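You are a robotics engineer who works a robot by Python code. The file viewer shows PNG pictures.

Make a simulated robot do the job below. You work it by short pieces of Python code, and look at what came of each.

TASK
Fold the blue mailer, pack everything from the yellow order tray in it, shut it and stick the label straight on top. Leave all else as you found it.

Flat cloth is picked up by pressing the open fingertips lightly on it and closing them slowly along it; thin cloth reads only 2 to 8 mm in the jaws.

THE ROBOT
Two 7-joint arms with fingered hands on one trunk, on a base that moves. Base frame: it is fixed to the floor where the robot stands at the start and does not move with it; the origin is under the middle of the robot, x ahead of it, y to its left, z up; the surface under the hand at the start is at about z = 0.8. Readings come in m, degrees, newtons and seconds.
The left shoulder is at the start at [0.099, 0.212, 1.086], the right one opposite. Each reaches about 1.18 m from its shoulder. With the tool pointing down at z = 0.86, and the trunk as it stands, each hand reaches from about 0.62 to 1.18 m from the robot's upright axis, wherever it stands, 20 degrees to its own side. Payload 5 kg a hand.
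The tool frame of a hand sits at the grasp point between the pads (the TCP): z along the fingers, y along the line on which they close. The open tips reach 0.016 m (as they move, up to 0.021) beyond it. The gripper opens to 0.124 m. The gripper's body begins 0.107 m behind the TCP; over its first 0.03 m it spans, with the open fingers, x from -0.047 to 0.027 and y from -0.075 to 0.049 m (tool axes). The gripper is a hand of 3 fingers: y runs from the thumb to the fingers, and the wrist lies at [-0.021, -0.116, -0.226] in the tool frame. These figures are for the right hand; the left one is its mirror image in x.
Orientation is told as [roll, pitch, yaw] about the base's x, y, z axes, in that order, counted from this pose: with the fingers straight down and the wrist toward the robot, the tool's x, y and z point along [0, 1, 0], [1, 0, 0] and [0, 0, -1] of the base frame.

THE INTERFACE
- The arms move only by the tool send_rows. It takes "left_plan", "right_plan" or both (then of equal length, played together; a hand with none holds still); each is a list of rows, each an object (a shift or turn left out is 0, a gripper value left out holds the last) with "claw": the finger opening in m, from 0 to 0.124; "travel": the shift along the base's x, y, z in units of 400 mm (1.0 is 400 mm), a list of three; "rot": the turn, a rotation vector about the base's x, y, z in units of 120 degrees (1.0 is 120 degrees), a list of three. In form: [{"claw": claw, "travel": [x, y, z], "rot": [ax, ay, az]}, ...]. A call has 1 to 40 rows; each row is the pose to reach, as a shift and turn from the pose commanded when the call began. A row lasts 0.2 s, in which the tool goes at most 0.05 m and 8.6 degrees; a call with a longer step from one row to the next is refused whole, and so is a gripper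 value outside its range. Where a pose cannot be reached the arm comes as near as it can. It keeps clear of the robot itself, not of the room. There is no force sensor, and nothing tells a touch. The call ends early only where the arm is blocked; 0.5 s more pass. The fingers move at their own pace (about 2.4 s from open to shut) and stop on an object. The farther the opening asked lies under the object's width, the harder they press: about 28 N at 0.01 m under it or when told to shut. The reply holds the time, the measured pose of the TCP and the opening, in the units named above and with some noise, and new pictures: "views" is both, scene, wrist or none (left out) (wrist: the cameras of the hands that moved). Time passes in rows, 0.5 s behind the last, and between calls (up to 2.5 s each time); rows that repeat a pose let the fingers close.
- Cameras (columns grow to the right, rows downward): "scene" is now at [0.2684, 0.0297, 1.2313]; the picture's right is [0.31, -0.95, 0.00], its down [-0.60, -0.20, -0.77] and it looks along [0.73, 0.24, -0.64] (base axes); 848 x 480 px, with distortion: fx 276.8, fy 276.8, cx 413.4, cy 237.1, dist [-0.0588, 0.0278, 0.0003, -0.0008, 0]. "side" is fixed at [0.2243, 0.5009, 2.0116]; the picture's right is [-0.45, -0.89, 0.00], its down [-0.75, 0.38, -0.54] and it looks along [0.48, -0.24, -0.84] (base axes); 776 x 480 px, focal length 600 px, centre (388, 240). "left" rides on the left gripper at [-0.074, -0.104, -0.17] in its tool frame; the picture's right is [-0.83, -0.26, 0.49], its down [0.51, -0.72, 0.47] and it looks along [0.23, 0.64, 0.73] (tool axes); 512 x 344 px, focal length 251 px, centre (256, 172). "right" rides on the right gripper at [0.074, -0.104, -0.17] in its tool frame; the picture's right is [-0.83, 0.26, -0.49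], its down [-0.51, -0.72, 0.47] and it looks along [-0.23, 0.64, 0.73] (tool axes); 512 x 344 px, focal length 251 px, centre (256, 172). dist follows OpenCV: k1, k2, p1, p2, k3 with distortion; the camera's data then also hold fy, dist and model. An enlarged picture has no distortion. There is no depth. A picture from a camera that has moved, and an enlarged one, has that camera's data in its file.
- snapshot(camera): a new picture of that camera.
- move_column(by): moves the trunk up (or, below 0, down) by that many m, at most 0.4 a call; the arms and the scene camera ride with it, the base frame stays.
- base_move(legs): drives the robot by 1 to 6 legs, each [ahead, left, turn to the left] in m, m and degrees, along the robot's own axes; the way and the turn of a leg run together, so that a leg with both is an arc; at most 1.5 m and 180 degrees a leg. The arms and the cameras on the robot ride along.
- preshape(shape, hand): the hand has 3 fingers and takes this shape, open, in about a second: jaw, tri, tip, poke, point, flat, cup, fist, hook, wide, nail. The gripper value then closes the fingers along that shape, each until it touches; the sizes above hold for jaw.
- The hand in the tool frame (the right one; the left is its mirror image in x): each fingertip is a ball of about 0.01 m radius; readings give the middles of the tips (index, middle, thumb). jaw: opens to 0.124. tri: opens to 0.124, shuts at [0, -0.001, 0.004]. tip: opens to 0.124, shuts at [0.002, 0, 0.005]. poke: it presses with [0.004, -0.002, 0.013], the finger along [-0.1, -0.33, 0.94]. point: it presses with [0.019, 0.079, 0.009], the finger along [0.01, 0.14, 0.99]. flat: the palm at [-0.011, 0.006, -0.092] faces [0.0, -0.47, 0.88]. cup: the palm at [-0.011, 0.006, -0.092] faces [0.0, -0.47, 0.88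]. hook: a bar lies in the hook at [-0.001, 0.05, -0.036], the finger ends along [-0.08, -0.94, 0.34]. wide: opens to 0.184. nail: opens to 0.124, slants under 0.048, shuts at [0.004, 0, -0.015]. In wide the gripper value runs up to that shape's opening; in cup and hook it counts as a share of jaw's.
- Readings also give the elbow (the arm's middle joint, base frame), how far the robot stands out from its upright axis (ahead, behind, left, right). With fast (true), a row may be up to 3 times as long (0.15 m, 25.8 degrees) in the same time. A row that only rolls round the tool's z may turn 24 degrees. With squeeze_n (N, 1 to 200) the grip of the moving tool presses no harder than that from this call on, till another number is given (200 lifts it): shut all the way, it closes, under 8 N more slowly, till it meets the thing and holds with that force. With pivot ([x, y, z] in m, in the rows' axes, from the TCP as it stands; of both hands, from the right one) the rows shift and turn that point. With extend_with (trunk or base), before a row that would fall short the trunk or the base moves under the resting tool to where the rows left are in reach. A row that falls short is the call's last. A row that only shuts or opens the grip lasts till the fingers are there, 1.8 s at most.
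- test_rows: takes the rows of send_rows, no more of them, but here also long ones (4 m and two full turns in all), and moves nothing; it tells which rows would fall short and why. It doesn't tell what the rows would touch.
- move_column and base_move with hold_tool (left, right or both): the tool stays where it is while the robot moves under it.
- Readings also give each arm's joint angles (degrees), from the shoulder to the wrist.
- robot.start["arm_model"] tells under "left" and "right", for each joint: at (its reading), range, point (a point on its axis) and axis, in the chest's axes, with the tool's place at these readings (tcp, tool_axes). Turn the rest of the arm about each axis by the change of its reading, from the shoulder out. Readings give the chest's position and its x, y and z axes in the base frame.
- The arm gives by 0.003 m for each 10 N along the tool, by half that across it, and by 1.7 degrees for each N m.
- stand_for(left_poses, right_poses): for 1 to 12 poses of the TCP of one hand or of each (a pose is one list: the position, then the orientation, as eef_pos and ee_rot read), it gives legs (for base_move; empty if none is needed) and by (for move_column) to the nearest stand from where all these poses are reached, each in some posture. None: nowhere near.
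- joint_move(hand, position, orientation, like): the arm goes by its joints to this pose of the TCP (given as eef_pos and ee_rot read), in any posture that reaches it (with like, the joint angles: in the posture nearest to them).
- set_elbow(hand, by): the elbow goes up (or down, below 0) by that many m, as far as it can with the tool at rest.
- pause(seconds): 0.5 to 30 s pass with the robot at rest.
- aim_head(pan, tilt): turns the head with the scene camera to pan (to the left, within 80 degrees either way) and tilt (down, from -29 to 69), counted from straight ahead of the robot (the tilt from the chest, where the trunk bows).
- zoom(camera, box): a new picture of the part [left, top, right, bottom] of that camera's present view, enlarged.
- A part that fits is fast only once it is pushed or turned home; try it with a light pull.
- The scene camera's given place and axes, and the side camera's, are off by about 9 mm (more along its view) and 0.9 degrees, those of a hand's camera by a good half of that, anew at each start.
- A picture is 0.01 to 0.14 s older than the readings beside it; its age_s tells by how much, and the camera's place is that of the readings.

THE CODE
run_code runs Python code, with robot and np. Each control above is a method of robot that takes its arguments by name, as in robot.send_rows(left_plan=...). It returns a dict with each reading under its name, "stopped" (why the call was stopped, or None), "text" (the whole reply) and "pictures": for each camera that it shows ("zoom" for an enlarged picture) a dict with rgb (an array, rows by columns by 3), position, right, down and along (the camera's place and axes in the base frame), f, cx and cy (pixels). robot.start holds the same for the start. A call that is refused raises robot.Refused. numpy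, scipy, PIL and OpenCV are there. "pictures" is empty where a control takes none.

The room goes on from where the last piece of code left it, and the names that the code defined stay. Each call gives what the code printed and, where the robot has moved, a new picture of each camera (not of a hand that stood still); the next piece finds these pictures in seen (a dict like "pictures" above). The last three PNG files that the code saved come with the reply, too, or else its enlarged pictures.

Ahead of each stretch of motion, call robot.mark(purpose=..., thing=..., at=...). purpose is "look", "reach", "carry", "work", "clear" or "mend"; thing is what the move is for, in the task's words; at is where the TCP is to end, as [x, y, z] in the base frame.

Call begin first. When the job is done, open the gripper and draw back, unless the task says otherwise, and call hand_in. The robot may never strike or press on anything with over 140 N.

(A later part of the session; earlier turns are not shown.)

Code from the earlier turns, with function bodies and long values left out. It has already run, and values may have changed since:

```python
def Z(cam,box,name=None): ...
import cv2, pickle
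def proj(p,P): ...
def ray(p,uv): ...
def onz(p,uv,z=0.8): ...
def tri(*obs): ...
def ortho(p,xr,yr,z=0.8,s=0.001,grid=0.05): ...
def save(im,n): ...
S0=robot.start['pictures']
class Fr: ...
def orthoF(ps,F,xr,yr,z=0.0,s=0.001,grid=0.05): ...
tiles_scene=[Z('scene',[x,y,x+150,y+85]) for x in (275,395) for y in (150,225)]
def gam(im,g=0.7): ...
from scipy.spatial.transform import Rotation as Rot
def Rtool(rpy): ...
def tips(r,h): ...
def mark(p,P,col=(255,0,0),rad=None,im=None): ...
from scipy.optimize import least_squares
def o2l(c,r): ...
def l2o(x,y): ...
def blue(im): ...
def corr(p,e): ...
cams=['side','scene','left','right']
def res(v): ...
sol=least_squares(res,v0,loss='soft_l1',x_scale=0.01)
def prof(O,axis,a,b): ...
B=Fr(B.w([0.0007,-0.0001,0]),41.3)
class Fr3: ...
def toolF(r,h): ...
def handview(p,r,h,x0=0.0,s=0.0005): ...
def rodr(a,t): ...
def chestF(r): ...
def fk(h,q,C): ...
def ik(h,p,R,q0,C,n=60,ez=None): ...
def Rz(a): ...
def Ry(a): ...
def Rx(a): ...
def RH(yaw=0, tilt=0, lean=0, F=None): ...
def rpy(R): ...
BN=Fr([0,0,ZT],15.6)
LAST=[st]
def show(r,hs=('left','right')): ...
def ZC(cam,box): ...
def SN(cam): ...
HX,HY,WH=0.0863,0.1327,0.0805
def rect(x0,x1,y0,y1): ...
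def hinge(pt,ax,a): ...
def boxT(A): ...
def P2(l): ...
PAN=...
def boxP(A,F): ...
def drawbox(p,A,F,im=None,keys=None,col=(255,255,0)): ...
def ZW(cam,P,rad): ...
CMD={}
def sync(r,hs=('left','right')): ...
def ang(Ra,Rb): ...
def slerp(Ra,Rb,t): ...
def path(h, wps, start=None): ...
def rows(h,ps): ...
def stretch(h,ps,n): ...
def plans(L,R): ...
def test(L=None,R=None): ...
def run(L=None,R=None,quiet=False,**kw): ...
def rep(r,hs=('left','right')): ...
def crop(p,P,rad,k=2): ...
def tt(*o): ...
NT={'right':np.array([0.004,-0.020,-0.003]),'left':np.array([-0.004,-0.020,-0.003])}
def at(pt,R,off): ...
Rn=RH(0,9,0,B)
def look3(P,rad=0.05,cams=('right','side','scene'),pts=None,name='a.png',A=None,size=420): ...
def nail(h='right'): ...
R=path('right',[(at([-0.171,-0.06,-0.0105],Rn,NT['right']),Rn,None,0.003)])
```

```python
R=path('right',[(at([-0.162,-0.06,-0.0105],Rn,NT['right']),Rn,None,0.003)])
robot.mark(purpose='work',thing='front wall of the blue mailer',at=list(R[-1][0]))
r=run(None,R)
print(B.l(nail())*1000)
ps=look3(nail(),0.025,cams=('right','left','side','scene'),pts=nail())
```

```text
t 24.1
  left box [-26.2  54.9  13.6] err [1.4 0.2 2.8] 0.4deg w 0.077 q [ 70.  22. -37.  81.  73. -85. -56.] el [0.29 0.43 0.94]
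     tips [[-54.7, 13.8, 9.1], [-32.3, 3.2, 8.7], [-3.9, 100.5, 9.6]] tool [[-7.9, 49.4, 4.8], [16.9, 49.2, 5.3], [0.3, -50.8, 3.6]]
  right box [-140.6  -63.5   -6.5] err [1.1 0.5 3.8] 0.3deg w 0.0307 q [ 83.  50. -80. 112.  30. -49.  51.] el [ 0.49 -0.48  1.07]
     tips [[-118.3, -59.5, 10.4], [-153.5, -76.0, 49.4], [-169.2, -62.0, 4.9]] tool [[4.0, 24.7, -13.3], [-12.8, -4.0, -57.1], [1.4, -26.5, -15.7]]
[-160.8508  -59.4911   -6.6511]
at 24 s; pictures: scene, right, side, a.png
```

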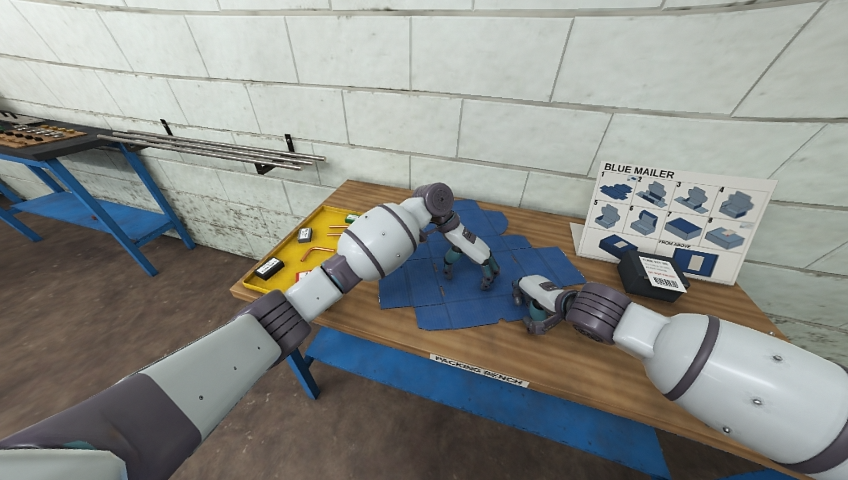

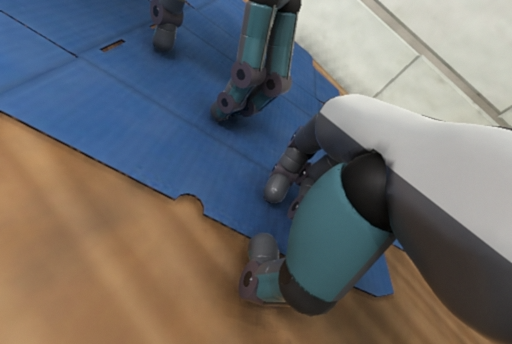

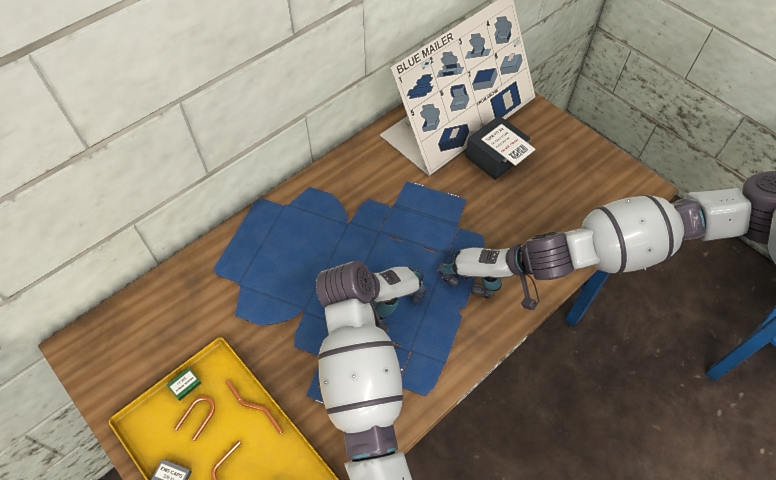

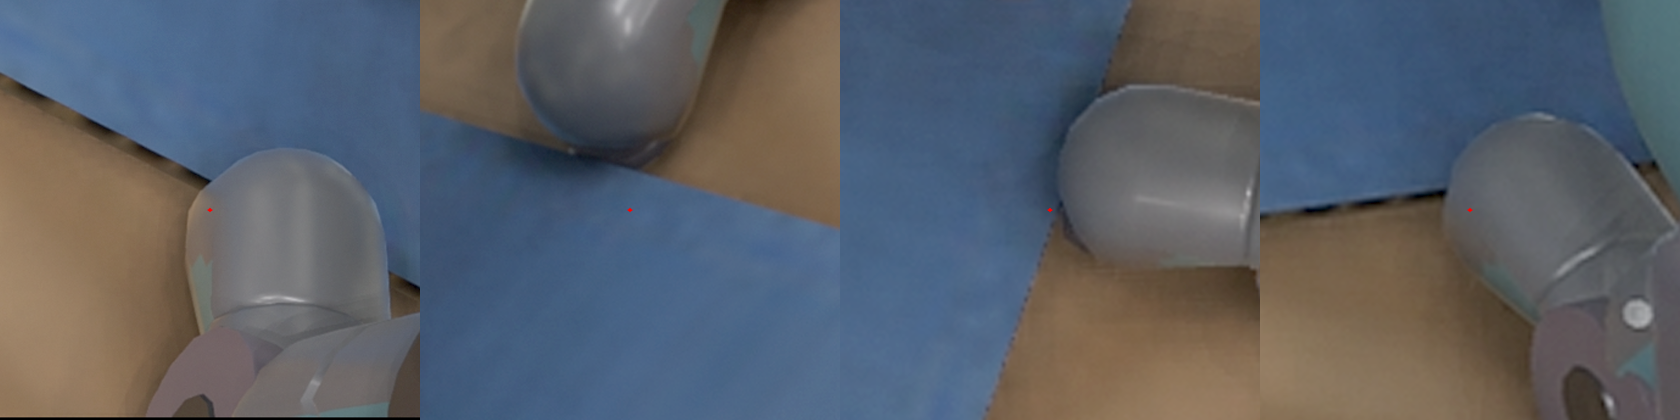

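```python
def res2(v): return np.r_[res(v),(v[24]-0.8022)/0.0004]
sol=least_squares(res2,sol.x,loss='linear',x_scale=0.01)
CE={k:sol.x[6*i:6*i+6] for i,k in enumerate(cams)}
for k in cams: print(k,CE[k][:3]*1000,np.degrees(CE[k][3:]))
ZT=0.8022
from scipy.ndimage import map_coordinates
def bmap(p):
    f=p['rgb'].astype(np.float32);return cv2.GaussianBlur((f[...,2]-f[...,0])/(f.sum(2)+30),(0,0),0.8)
def outline(A,keys):
    T=boxT(A);out=[]
    for k in keys:
        P=PAN[k];c=P.mean(0)
        for a,b in zip(P,np.roll(P,-1,0)):
            l=np.linalg.norm(b-a);t=(b-a)/l;n=np.array([t[1],-t[0],0]);n=n if n@((a+b)/2-c)>0 else -n
            for s in np.arange(0.004,l-0.003,0.005):
                out.append((k,a+t*s,n))
    return out
def fitflat(ps,F,keys,A={},rng=(0.012,0.004,0.003),zfree=False):
    ol=outline(A,keys);T=boxT(A)
    P=np.array([T[k][:3,:3]@p+T[k][:3,3] for k,p,n in ol]);N=np.array([T[k][:3,:3]@n for k,p,n in ol])
    maps=[bmap(p) for p in ps]
    for rg in rng:
        ds=np.arange(-rg-0.003,rg+0.003,0.00025);Ao=[];bo=[]
        for p,m in zip(ps,maps):
            Q=F.w(P[:,None]+ds[None,:,None]*N[:,None]);uv=proj(p,Q.reshape(-1,3))
            v=map_coordinates(m,[uv[:,1]-.5,uv[:,0]-.5],order=1,cval=np.nan).reshape(len(P),-1)
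            for i in range(len(P)):
                x=v[i]
                if np.isnan(x).any() or x[:6].mean()<0.15 or x[-5:].mean()>-0.06: continue
                j=np.argmax(x<0.5*x[:6].mean()-0.03)
                if j==0 or (x[j+14:]>0).any(): continue
                Ao.append([N[i,0],N[i,1],-N[i,0]*P[i,1]+N[i,1]*P[i,0],1]);bo.append(ds[j]-0.000125)
        Ao=np.array(Ao);bo=np.array(bo)
        s=least_squares(lambda x:np.r_[Ao@x-bo,x[3]*3],np.zeros(4),loss='cauchy',f_scale=0.0007,x_scale=0.001).x
        F=Fr(F.w([s[0],s[1],0]),F.yaw+np.degrees(s[2]))
    print('fit n',len(bo),'med res mm %.2f'%(np.median(np.abs(Ao@s-bo))*1000),'o',F.o,'yaw %.2f'%F.yaw,'bench',np.round(BN.l(F.o)[:2],4))
    return F
B=Fr([B.o[0],B.o[1],ZT],B.yaw);BN=Fr([0,0,ZT],15.6);BT=Fr(BN.w([0.76,-0.04,0]),15.6)
ALLK=[k for k in PAN]
Bi=fitflat([corr(p,CE['scene']) for p in tiles_scene],B,ALLK)
for c in('scene','side'):
    Bc=fitflat([ZW(c,B.w([0.08,0,0]),0.3)],Fr(Bi.o,Bi.yaw+1.5),ALLK)
for c in('right','left'): fitflat([SN(c)],Bc,ALLK,rng=(0.006,0.003))
B=Bc
print(B.l(nail())*1000,B.l(CMD['right'][0]+CMD['right'][1]@NT['right'])*1000)
```

```text
side [ -2.3781  -1.9585 -15.2886] [-0.4803 -0.0846 -0.5594]
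scene [-4.0769  5.5649  3.4604] [ 0.2428 -0.2113 -0.4033]
left [-6.698  -2.7065  1.3131] [ 0.5764  0.1518 -0.5077]
right [-0.9127 -1.0513  0.1672] [ 0.0544  0.198  -0.1505]
fit n 496 med res mm 0.46 o [0.7852 0.2015 0.8022] yaw 41.20 bench [ 0.8105 -0.0171]
fit n 245 med res mm 0.30 o [0.7859 0.2049 0.8022] yaw 42.63 bench [ 0.8121 -0.014 ]
fit n 357 med res mm 0.34 o [0.7872 0.2052 0.8022] yaw 42.60 bench [ 0.8134 -0.0141]
fit n 56 med res mm 0.41 o [0.7901 0.2029 0.8022] yaw 42.99 bench [ 0.8156 -0.0171]
fit n 45 med res mm 0.09 o [0.7863 0.2037 0.8022] yaw 42.78 bench [ 0.8121 -0.0152]
[-167.9227  -56.4897   -3.8511] [-169.0832  -56.9723   -7.7   ]
at 24 s; pictures: 117_zoom.png, 119_zoom.png
```

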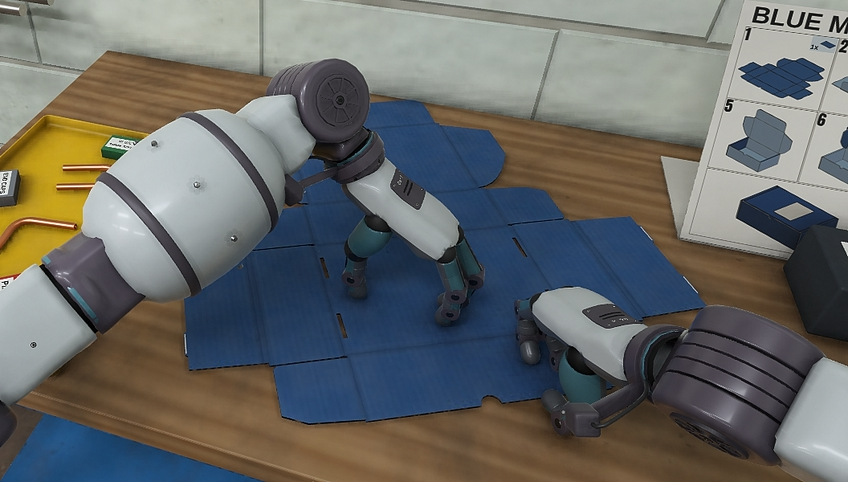

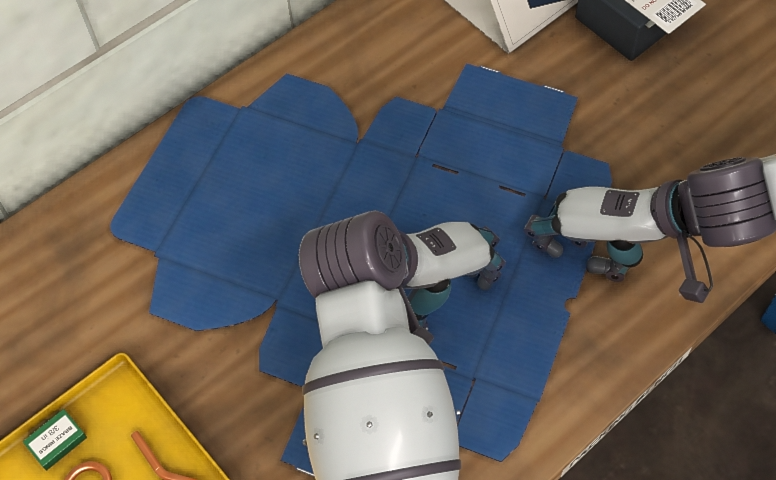

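```python
robot.mark(purpose='work',thing='front wall of the blue mailer',at=list(CMD['right'][0]))
Rn=RH(0,4,0,B)
L=path('left',[(CMD['left'][0]+[0,0,-0.005],None,None,0.0025)]);L+=[L[-1]]*3
R=path('right',[(at([-0.1691,-0.057,-0.0085],Rn,NT['right']),Rn,None,0.003),(at([-0.162,-0.057,-0.0085],Rn,NT['right']),Rn,None,0.0025)])
r=run(L,R)
print(B.l(nail())*1000)
fitflat([ZW('side',B.w([0.08,0,0]),0.3)],B,ALLK)
ps=look3(nail(),0.025,cams=('right','left','side','scene'),pts=nail())
```

```text
t 25.6
  left box [-31.5  53.1  16.4] err [ 0.6 -1.5  7.8] 0.6deg w 0.0772 q [ 70.  22. -37.  81.  73. -85. -56.] el [0.29 0.43 0.94]
     tips [[-60.9, 12.5, 12.0], [-39.3, 2.5, 12.8], [-7.3, 98.4, 12.9]] tool [[-7.9, 49.4, 4.8], [15.9, 48.6, 4.1], [1.0, -51.4, 3.1]]
  right box [-145.2  -62.2   -5. ] err [-3.4 -1.2  5.1] 0.2deg w 0.0315 q [ 86.  48. -82. 109.  38. -51.  46.] el [ 0.51 -0.46  1.08]
     tips [[-121.8, -58.4, 11.6], [-153.3, -74.9, 51.7], [-174.1, -59.9, 9.1]] tool [[3.8, 24.5, -14.9], [-12.8, -4.0, -57.1], [2.2, -27.8, -16.1]]
[-165.3595  -58.0931   -3.4376]
fit n 358 med res mm 0.35 o [0.7884 0.208  0.8022] yaw 43.67 bench [ 0.8153 -0.0117]
at 26 s; pictures: scene, right, side, a.png
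```

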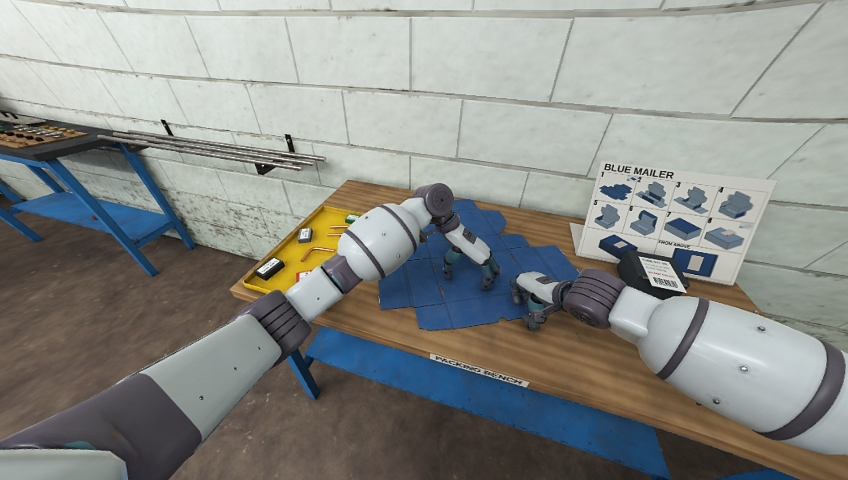

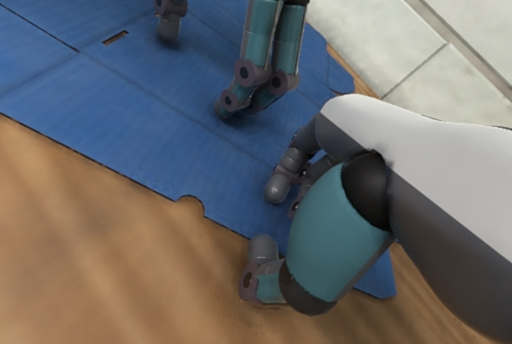

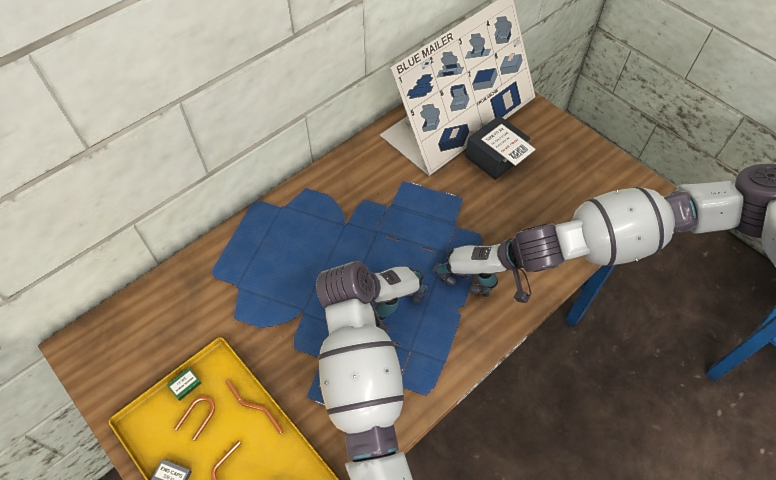

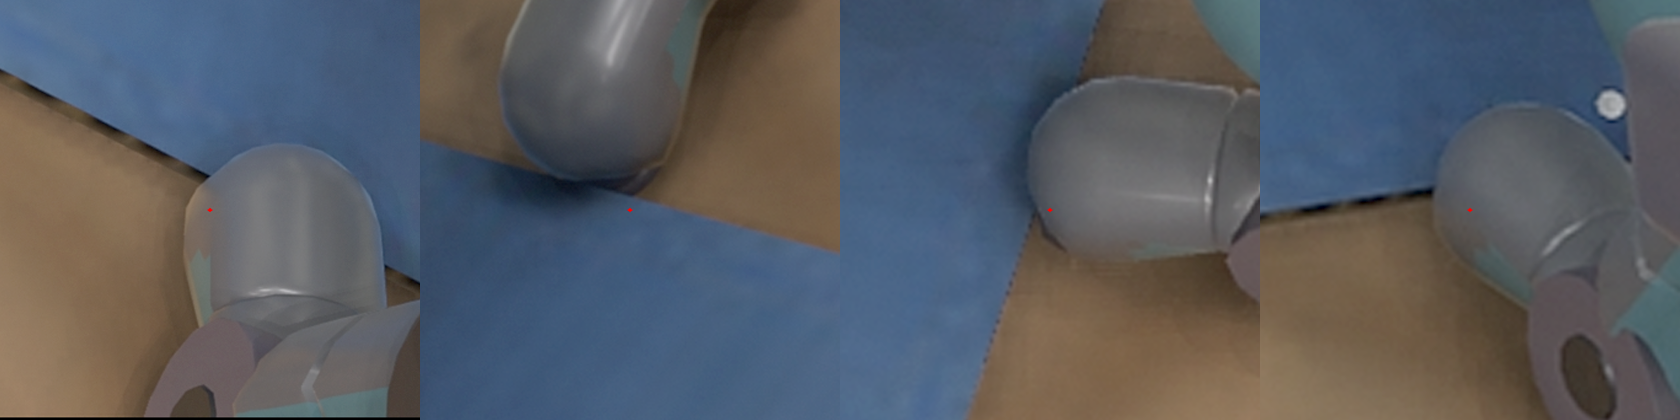

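```python
B=fitflat([ZW('side',B.w([0.08,0,0]),0.3),ZW('scene',B.w([0.08,0,0]),0.3)],Fr([0.7884,0.208,ZT],43.67),ALLK)
c=B.l(CMD['right'][0]+CMD['right'][1]@NT['right']);print(c*1000,B.l(nail())*1000)
rr=-c[0]-HX-0.001
wps=[]
for th in (-3,0,3,6,9,12,15):
    Rn=RH(-1,4-max(0,th)*0.5,0,B);t=np.radians(th)
    wps.append((at([-HX-rr*np.cos(t),c[1],-0.003+rr*np.sin(t)],Rn,NT['right']),Rn,None,0.006))
robot.mark(purpose='work',thing='front wall of the blue mailer',at=list(wps[-1][0]))
r=run(None,path('right',wps))
ps=look3(nail(),0.04,cams=('right','left','side','scene'),pts=nail())
```

```text
fit n 581 med res mm 0.38 o [0.7881 0.208  0.8022] yaw 43.67 bench [ 0.815  -0.0116]
[-165.6382  -55.4592   -8.5   ] [-169.0174  -56.4895   -3.4376]
t 28.0
  left box [-32.5  52.1  16.3] err [ 1.2 -1.6  7.7] 0.6deg w 0.0773 q [ 70.  22. -37.  81.  73. -85. -56.] el [0.3  0.43 0.95]
     tips [[-62.6, 12.1, 11.9], [-41.2, 1.7, 12.7], [-7.9, 97.1, 12.1]] tool [[-7.9, 49.4, 4.8], [15.9, 48.6, 4.1], [0.6, -51.3, 3.8]]
  right box [-140.8  -58.9   15. ] err [1.5 0.9 1.9] 0.1deg w 0.0302 q [ 91.  45. -83. 106.  49. -58.  40.] el [ 0.53 -0.44  1.1 ]
     tips [[-115.4, -55.5, 28.4], [-141.5, -71.7, 72.2], [-164.6, -55.4, 32.5]] tool [[3.8, 24.5, -14.9], [-12.8, -4.0, -57.1], [3.1, -24.9, -16.0]]
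at 28 s; pictures: scene, right, side, a.png
```

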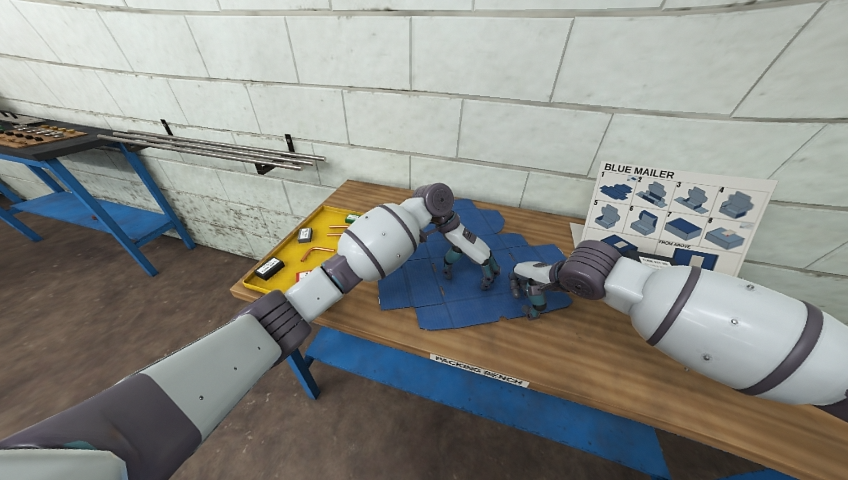

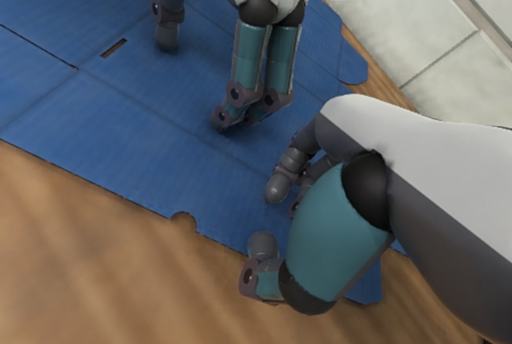

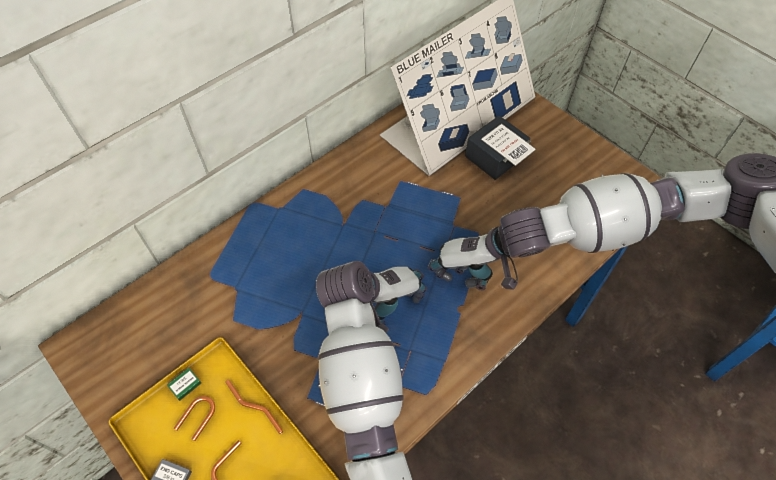

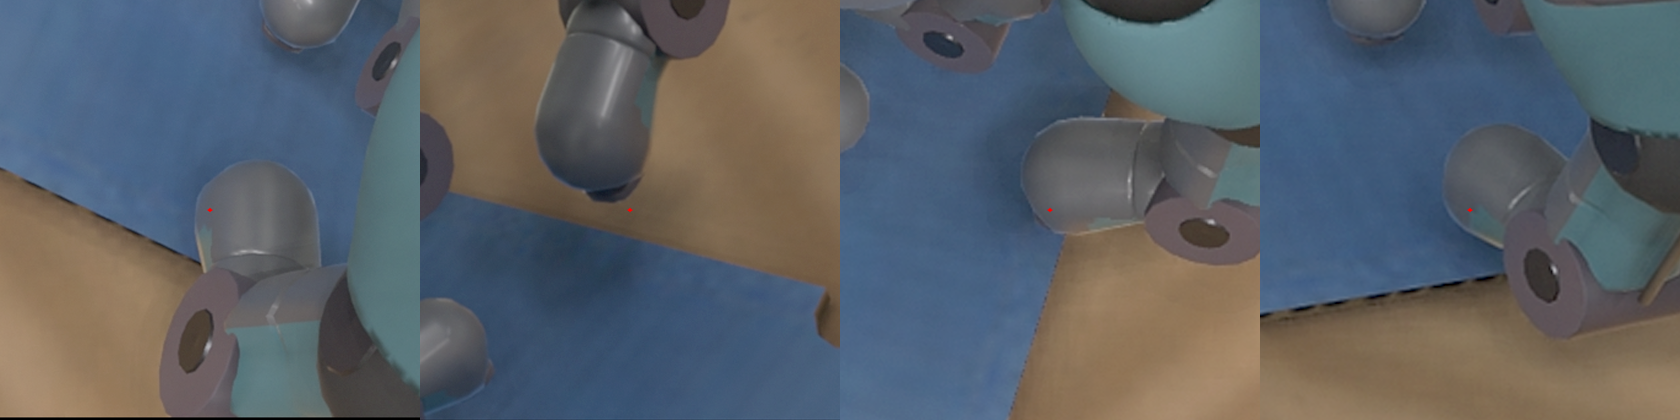

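```python
B=fitflat([ZW('side',B.w([0.08,0,0]),0.3),ZW('scene',B.w([0.08,0,0]),0.3)],B,ALLK)
pa=ZC('scene',[220,200,700,470]);pb=corr(S0['scene'],CE['scene']);pc=corr(S0['side'],CE['side'])
save(np.vstack([gam(orthoF(p,BN,(0.44,0.66),(-0.5,0.5),z=-0.0022,s=0.001,grid=0.05)) for p in(pa,pb,pc)]),'a.png')
save(gam(ZC('scene',[380,330,560,432])['rgb']),'b.png')
```

```text
fit n 588 med res mm 0.29 o [0.7893 0.2105 0.8022] yaw 44.49 bench [ 0.8168 -0.0095]
at 28 s; pictures: a.png, b.png
```

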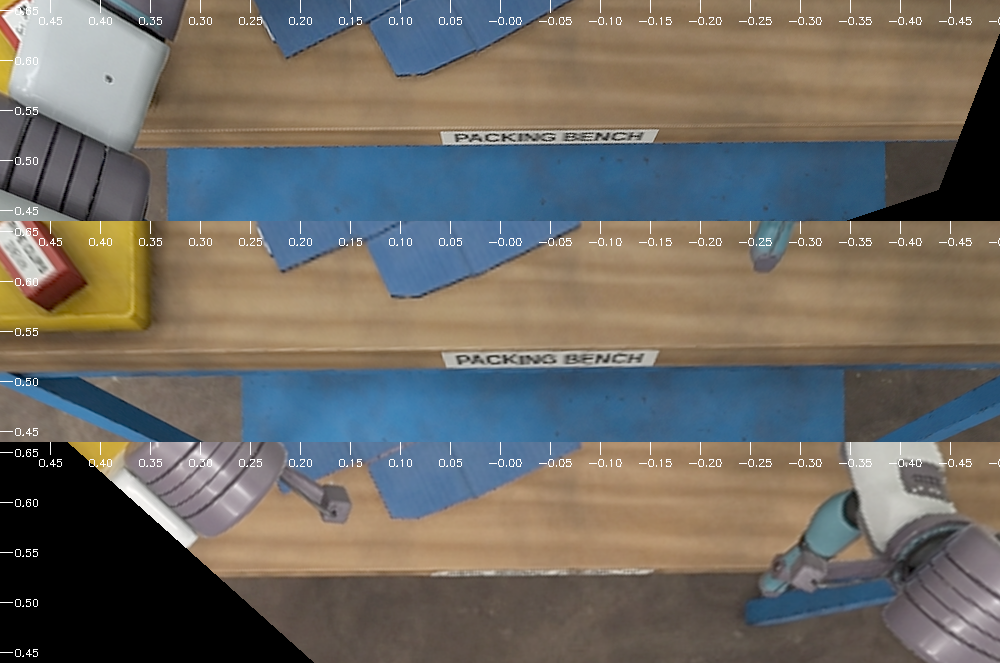

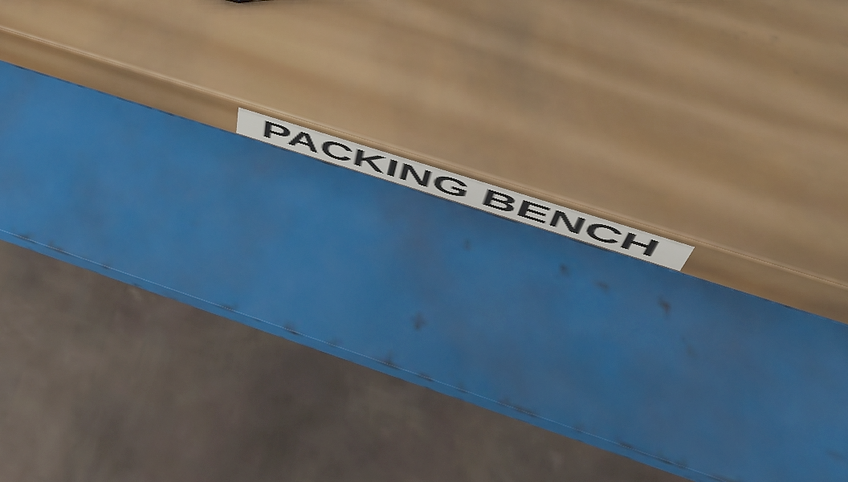

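```python
BN=Fr([0,0,ZT],16.0);EDGE=0.532
BT=Fr(BN.w([EDGE+0.035,-0.045,0]),16.0)
MAXC={'left':0.124,'right':0.124}
def rows(h,ps):
    p0,R0_,_=CMD[h]
    return [{'claw':float(np.clip(c,0,MAXC[h])),'travel':[float(x) for x in (p-p0)/0.4],'rot':[float(x) for x in np.degrees(Rot.from_matrix(R@R0_.T).as_rotvec())/120]} for p,R,c in ps]
def shape(h,s):
    r=robot.preshape(shape=s,hand=h);LAST[0]=r;MAXC[h]=0.184 if s=='wide' else 0.124;CMD[h][2]=MAXC[h]
    print(h,s,r['stopped'],r[h+'_gripper_width'],np.round(np.array(r[h+'_fingertips'])*1000,1).tolist());return r
RL=RH(-90,0,0,B)
L=path('left',[(CMD['left'][0]+[0,0,0.022],None,None,0.011),(B.w([0.01,0.03,0.035]),RL,0.124,0.02)])
R=path('right',[(BN.w([0.57,-0.25,0.08]),RH(5,25,0,BN),0.045,0.035)])
robot.mark(purpose='mend',thing='blue mailer',at=list(L[-1][0]))
r=run(L,R);shape('left','wide')
```

```text
t 30.6
  left box [10.5 29.8 33.4] err [ 0.5 -0.2 -1.6] 0.1deg w 0.1226 q [ 70.  22. -35.  84.  59. -77. -29.] el [0.29 0.43 0.94]
     tips [[3.0, -41.5, 29.3], [26.8, -40.8, 28.6], [10.1, 102.8, 31.5]] tool [[-7.4, 71.3, 4.1], [16.4, 70.6, 4.8], [-0.5, -73.0, 1.9]]
  right box [-330.   -89.7   81.7] err [-1.1 -1.1  1.7] 0.2deg w 0.0452 q [ 69.  70. -76. 141.  -6. -65.  85.] el [ 0.38 -0.61  1.12]
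     tips [[-306.8, -95.9, 109.5], [-360.6, -90.2, 131.8], [-363.1, -72.6, 83.3]] tool [[3.6, 33.3, -15.1], [-12.8, -4.0, -57.1], [2.5, -33.0, -17.2]]
left wide None 0.1819 [[-7.6, 100.7, -17.9], [15.2, 101.0, -16.3], [0.2, -103.1, -18.6]]
at 32 s; pictures: scene, right, left, side
```

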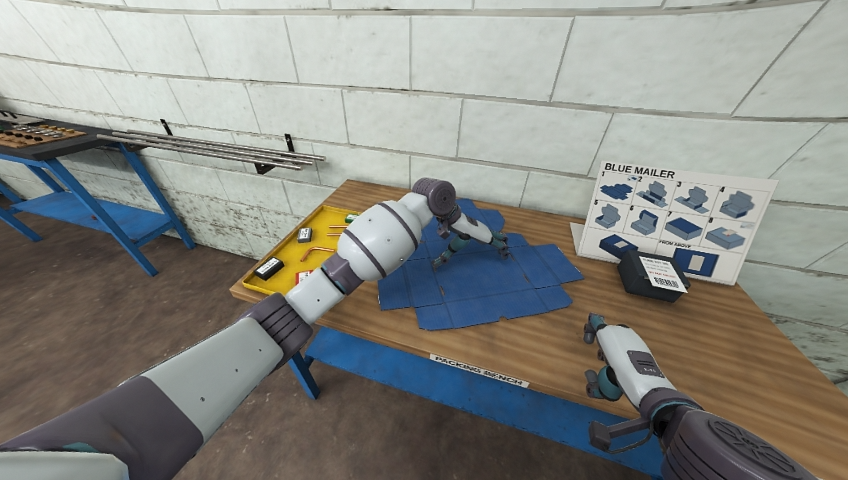

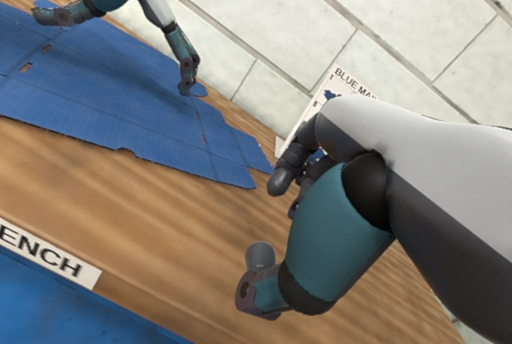

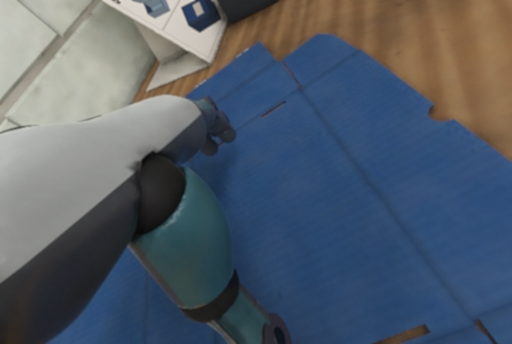

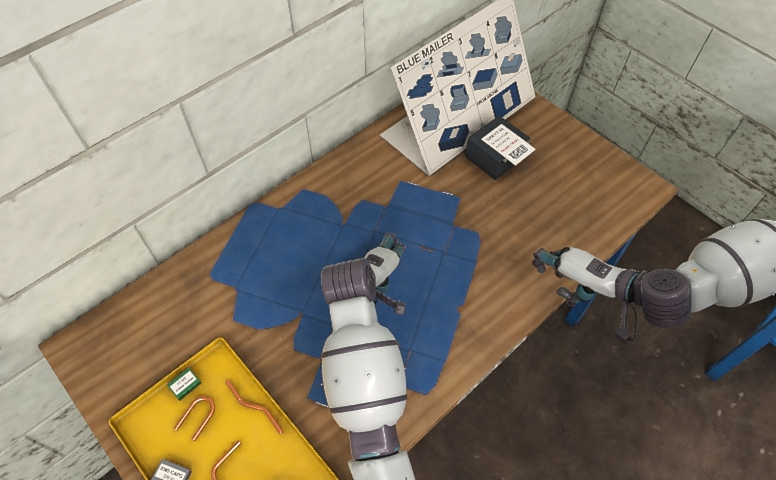

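```python
L=path('left',[(B.w([0.01,0.03,0.02]),RL,0.15,0.005),(B.w([0.01,0.03,0.007]),RL,0.15,0.005)])
robot.mark(purpose='reach',thing='blue mailer',at=list(L[-1][0]))
r=run(L)
tp=tips(r,'left');ps=look3(tp[0],0.04,cams=('right','scene','left'),pts=tp)
```

```text
t 33.2
  left box [ 9.1 30.4  6.9] err [-0.9  0.4 -0.1] 0.2deg w 0.1502 q [ 68.  22. -35.  82.  58. -74. -31.] el [0.29 0.43 0.93]
     tips [[0.5, -52.2, 11.5], [24.8, -54.4, 9.9], [9.5, 115.8, 12.7]] tool [[-8.5, 82.7, -4.3], [15.8, 84.8, -2.7], [0.2, -85.3, -6.1]]
  right box [-330.4  -89.6   81.7] err [-1.6 -1.   1.7] 0.2deg w 0.0452 q [ 69.  70. -76. 141.  -6. -65.  85.] el [ 0.38 -0.61  1.12]
     tips [[-307.2, -95.7, 109.5], [-361.0, -90.1, 131.8], [-363.5, -72.4, 83.3]] tool [[3.6, 33.3, -15.1], [-12.8, -4.0, -57.1], [2.5, -33.0, -17.2]]
at 33 s; pictures: scene, left, side, a.png
```

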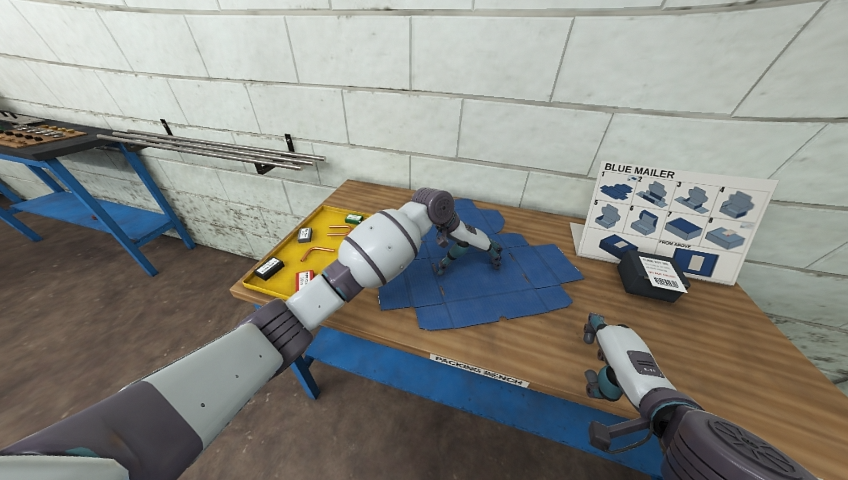

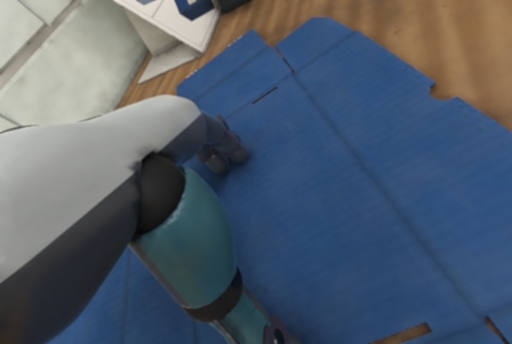

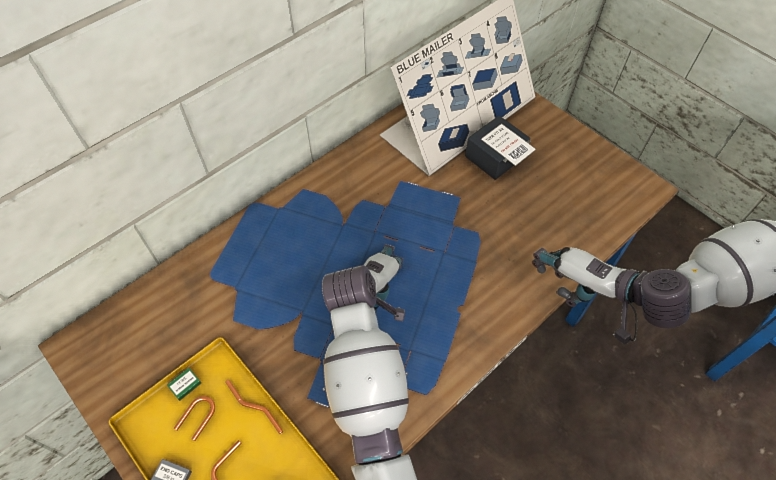

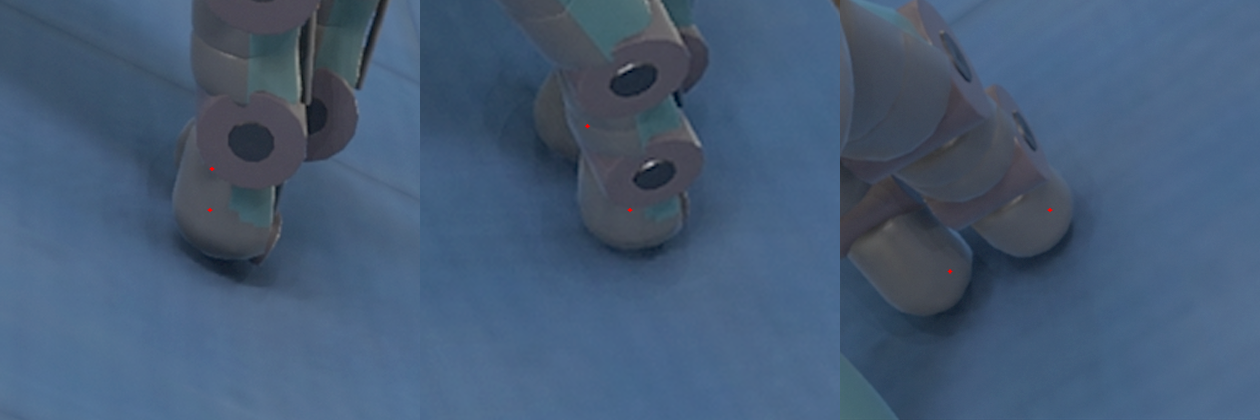

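```python
HY0=0.015
L=path('left',[(B.w([0.01,HY0,0.002]),RL,0.184,0.004),(B.w([0.01,HY0,-0.0125]),RL,0.184,0.004)])
Bs=B
def dragF(t): return Fr(Bs.o+(BT.o-Bs.o)*t,Bs.yaw+(BT.yaw-Bs.yaw)*t)
L+=path('left',[(dragF(t).w([0.01,HY0,-0.0125]),RH(-90,0,0,dragF(t)),None,0.02) for t in(0.03,0.08,0.14,0.2,0.25)],start=L[-1])
robot.mark(purpose='work',thing='blue mailer',at=list(L[-1][0]))
B=dragF(0.25);r=run(L)
print(B.o,B.yaw)
p=ZW('scene',B.w([0.07,0,0]),0.24);save(drawbox(p,{},B),'a.png')
```

```text
t 36.3
  left box [ 9.3 12.8 -9.6] err [-0.7 -2.2  2.9] 0.8deg w 0.1839 q [ 64.  23. -37.  88.  60. -75. -33.] el [0.26 0.43 0.92]
     tips [[1.2, -88.2, 11.0], [24.2, -89.7, 10.8], [9.2, 116.9, 8.9]] tool [[-8.1, 101.2, -19.2], [14.9, 102.7, -18.9], [0.0, -103.9, -20.0]]
  right box [-256.  -145.7   81.7] err [-1.6 -1.2  1.7] 0.2deg w 0.0452 q [ 69.  70. -76. 141.  -6. -65.  85.] el [ 0.38 -0.61  1.12]
     tips [[-232.2, -148.9, 109.5], [-286.3, -150.0, 131.8], [-291.0, -132.8, 83.3]] tool [[3.6, 33.3, -15.1], [-12.8, -4.0, -57.1], [2.5, -33.0, -17.2]]
[0.7313 0.1861 0.8022] 37.36771579164306
at 36 s; pictures: scene, left, side, a.png
```

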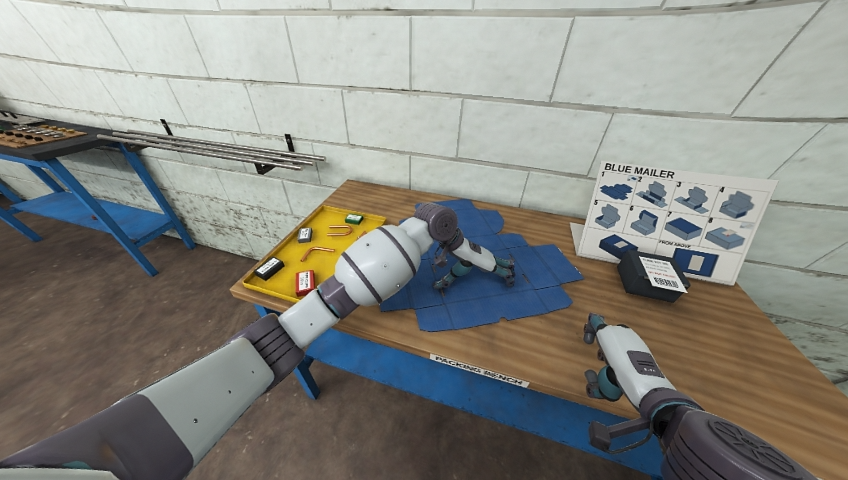

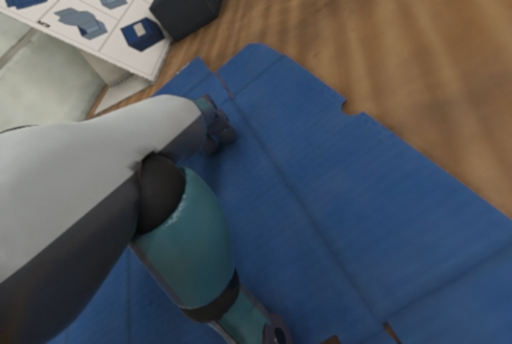

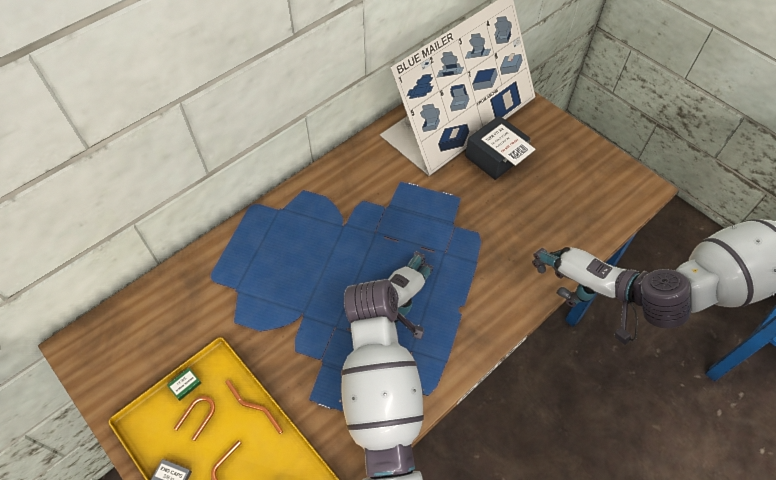

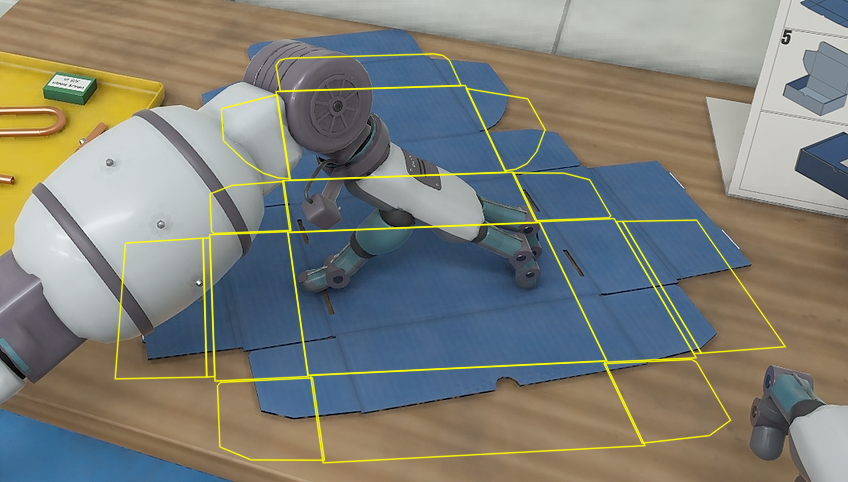

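```python
print(Bs.o,Bs.yaw)
B=fitflat([ZW('side',Bs.w([0.08,0,0]),0.3),ZW('scene',Bs.w([0.08,0,0]),0.3)],Bs,ALLK)
print(Bs.l(B.w([[0.01,0.117,0],[0.01,-0.088,0]]))*1000)
tp=tips(LAST[0],'left');ps=look3(tp[0],0.04,cams=('right','scene'),pts=tp);ps=look3(tp[2],0.04,cams=('right','scene'),pts=tp,name='b.png')
```

```text
[0.7893 0.2105 0.8022] 44.49028772219074
fit n 681 med res mm 0.41 o [0.7864 0.2092 0.8022] yaw 44.87 bench [ 0.8136 -0.0156]
[[  6.2715 118.2264   0.    ]
 [  7.6412 -86.769    0.    ]]
at 36 s; pictures: a.png, b.png
```

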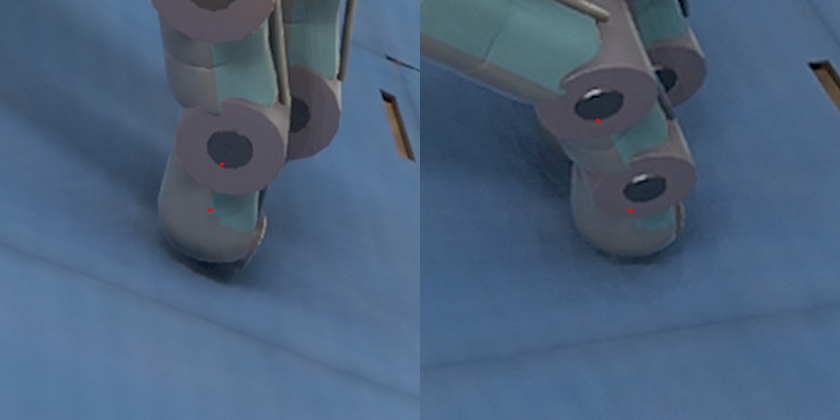

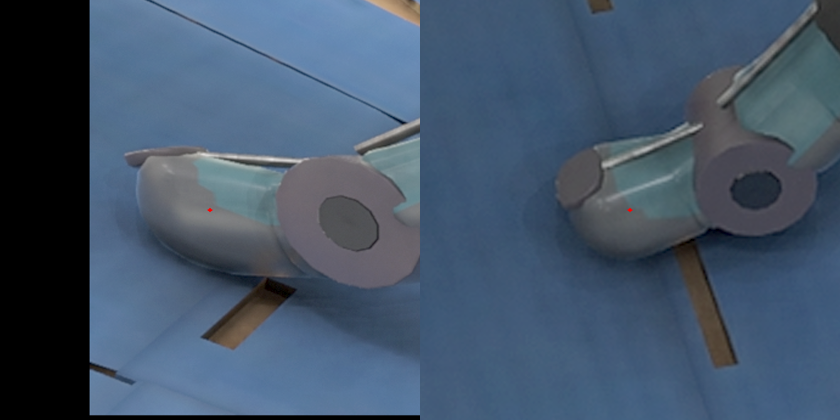

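```python
CMD['right'][0]=CMD['right'][0]+[0,0,0.0018];CMD['left'][0]=CMD['left'][0]+[0,0,-0.001]
NI={'right':np.array([0.0036,0.027,-0.0023]),'left':np.array([-0.0036,0.027,-0.0023])}
NT={'right':np.array([0.003,-0.027,-0.0043]),'left':np.array([-0.003,-0.027,-0.0043])}
robot.mark(purpose='reach',thing='blue mailer',at=list(B.w([0.06,0.26,0.0])))
RLn=RH(-15,-8,0,B);RRn=RH(0,-8,0,B)
L=path('left',[(CMD['left'][0]+[0,0,0.05],None,None,0.025),(at([0.09,0.26,0.05],RLn,NI['left']),RLn,0.124,0.04)])
R=path('right',[(at([0.09,-0.26,0.05],RRn,NI['right']),RRn,0.045,0.04)])
test(L,R)
Bs=B;th0=np.radians(B.yaw-16);ax0=BN.l(B.w([0.085,0,0]));Rr=(ax0[0]-(EDGE+0.035+0.085))/np.sin(th0)
def dragF(t):
    th=th0*(1-t);a=ax0+Rr*np.array([np.sin(th)-np.sin(th0),np.cos(th0)-np.cos(th),0]);F=Fr(BN.w(a),16+np.degrees(th));return Fr(F.w([-0.085,0,0]),F.yaw)
print(BN.l(dragF(1).o))
C=chestF(LAST[0])
for t in(0,0.5,1):
    F=dragF(t)
    for h,s,y in(('left',1,-15),('right',-1,0)):
        Rt=RH(y,-8,0,F);q,e,pts=ik(h,F.w([0.082,s*0.26,0])-Rt@NI[h],Rt,LAST[0][h+'_joint angles'],C);print(t,h,np.round(q),'%.3f'%e,np.round(BN.l(pts[3]),2))
```

```text
13 every row is in reach
left fingertips at the last pose, as now bent (base frame): [[0.735, 0.492, 0.858], [0.725, 0.512, 0.858], [0.555, 0.398, 0.888]]
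right fingertips at the last pose, as now bent (base frame): [[1.04, 0.094, 0.863], [1.029, 0.06, 0.91], [0.994, 0.048, 0.875]]
[ 0.567  -0.0354  0.    ]
0 left [ 55.  40. -30. 105.  29. -87.  45.] 0.000 [0.28 0.47 0.13]
0 right [100.  20. -80.  40.  83. -52. -13.] 0.000 [ 0.5  -0.38  0.32]
0.5 left [ 50.  45. -29. 112.  35. -83.  36.] 0.000 [0.24 0.5  0.14]
0.5 right [ 92.  48. -80.  89.  59. -56.  31.] 0.000 [ 0.38 -0.58  0.31]
1 left [ 44.  50. -26. 118.  43. -78.  25.] 0.000 [0.2  0.53 0.15]
1 right [ 81.  63. -76. 120.  42. -67.  62.] 0.000 [ 0.26 -0.66  0.31]
at 36 s; pictures: scene, side
```

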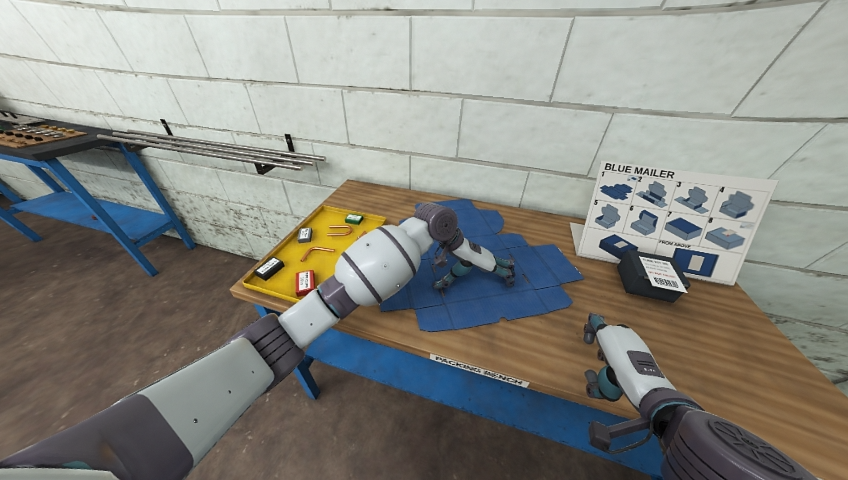

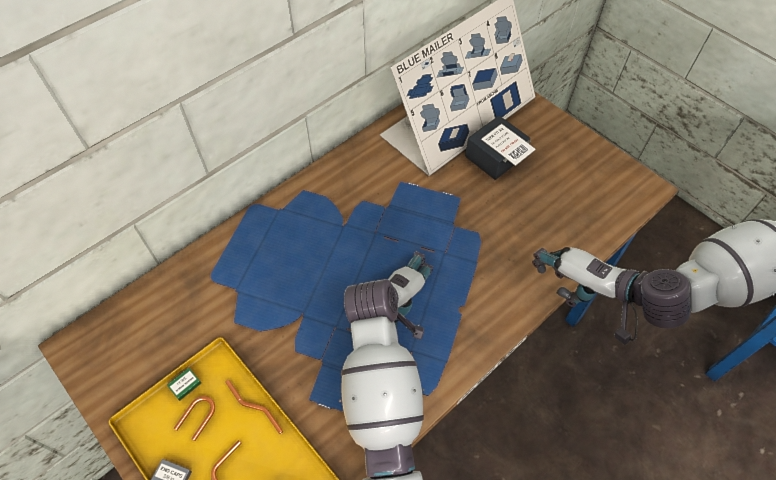

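```python
pc=corr(S0['side'],CE['side'])
for uv in((605,2),(570,105)):
    o,d=ray(pc,uv);o=BN.l(o);d=d@BN.R
    print([np.round(o+d*(X-o[0])/d[0],2).tolist() for X in(1.25,1.3,1.4)])
ps_=corr(S0['scene'],CE['scene'])
for uv in((740,372),(847,455),(0,255),(200,285)): print(BN.l(onz(ps_,uv,0)))
save(gam(Z('side',[560,60,776,300])['rgb']),'a.png')
```

```text
[[1.25, -1.5, -0.2], [1.3, -1.61, -0.28], [1.4, -1.82, -0.44]]
[[1.25, -1.52, -0.75], [1.3, -1.63, -0.86], [1.4, -1.84, -1.08]]
[ 0.8885 -1.4763 -0.8022]
[ 0.6419 -1.543  -0.8022]
[ 1.4547  2.6568 -0.8022]
[ 1.2585  1.256  -0.8022]
at 36 s; pictures: a.png
```

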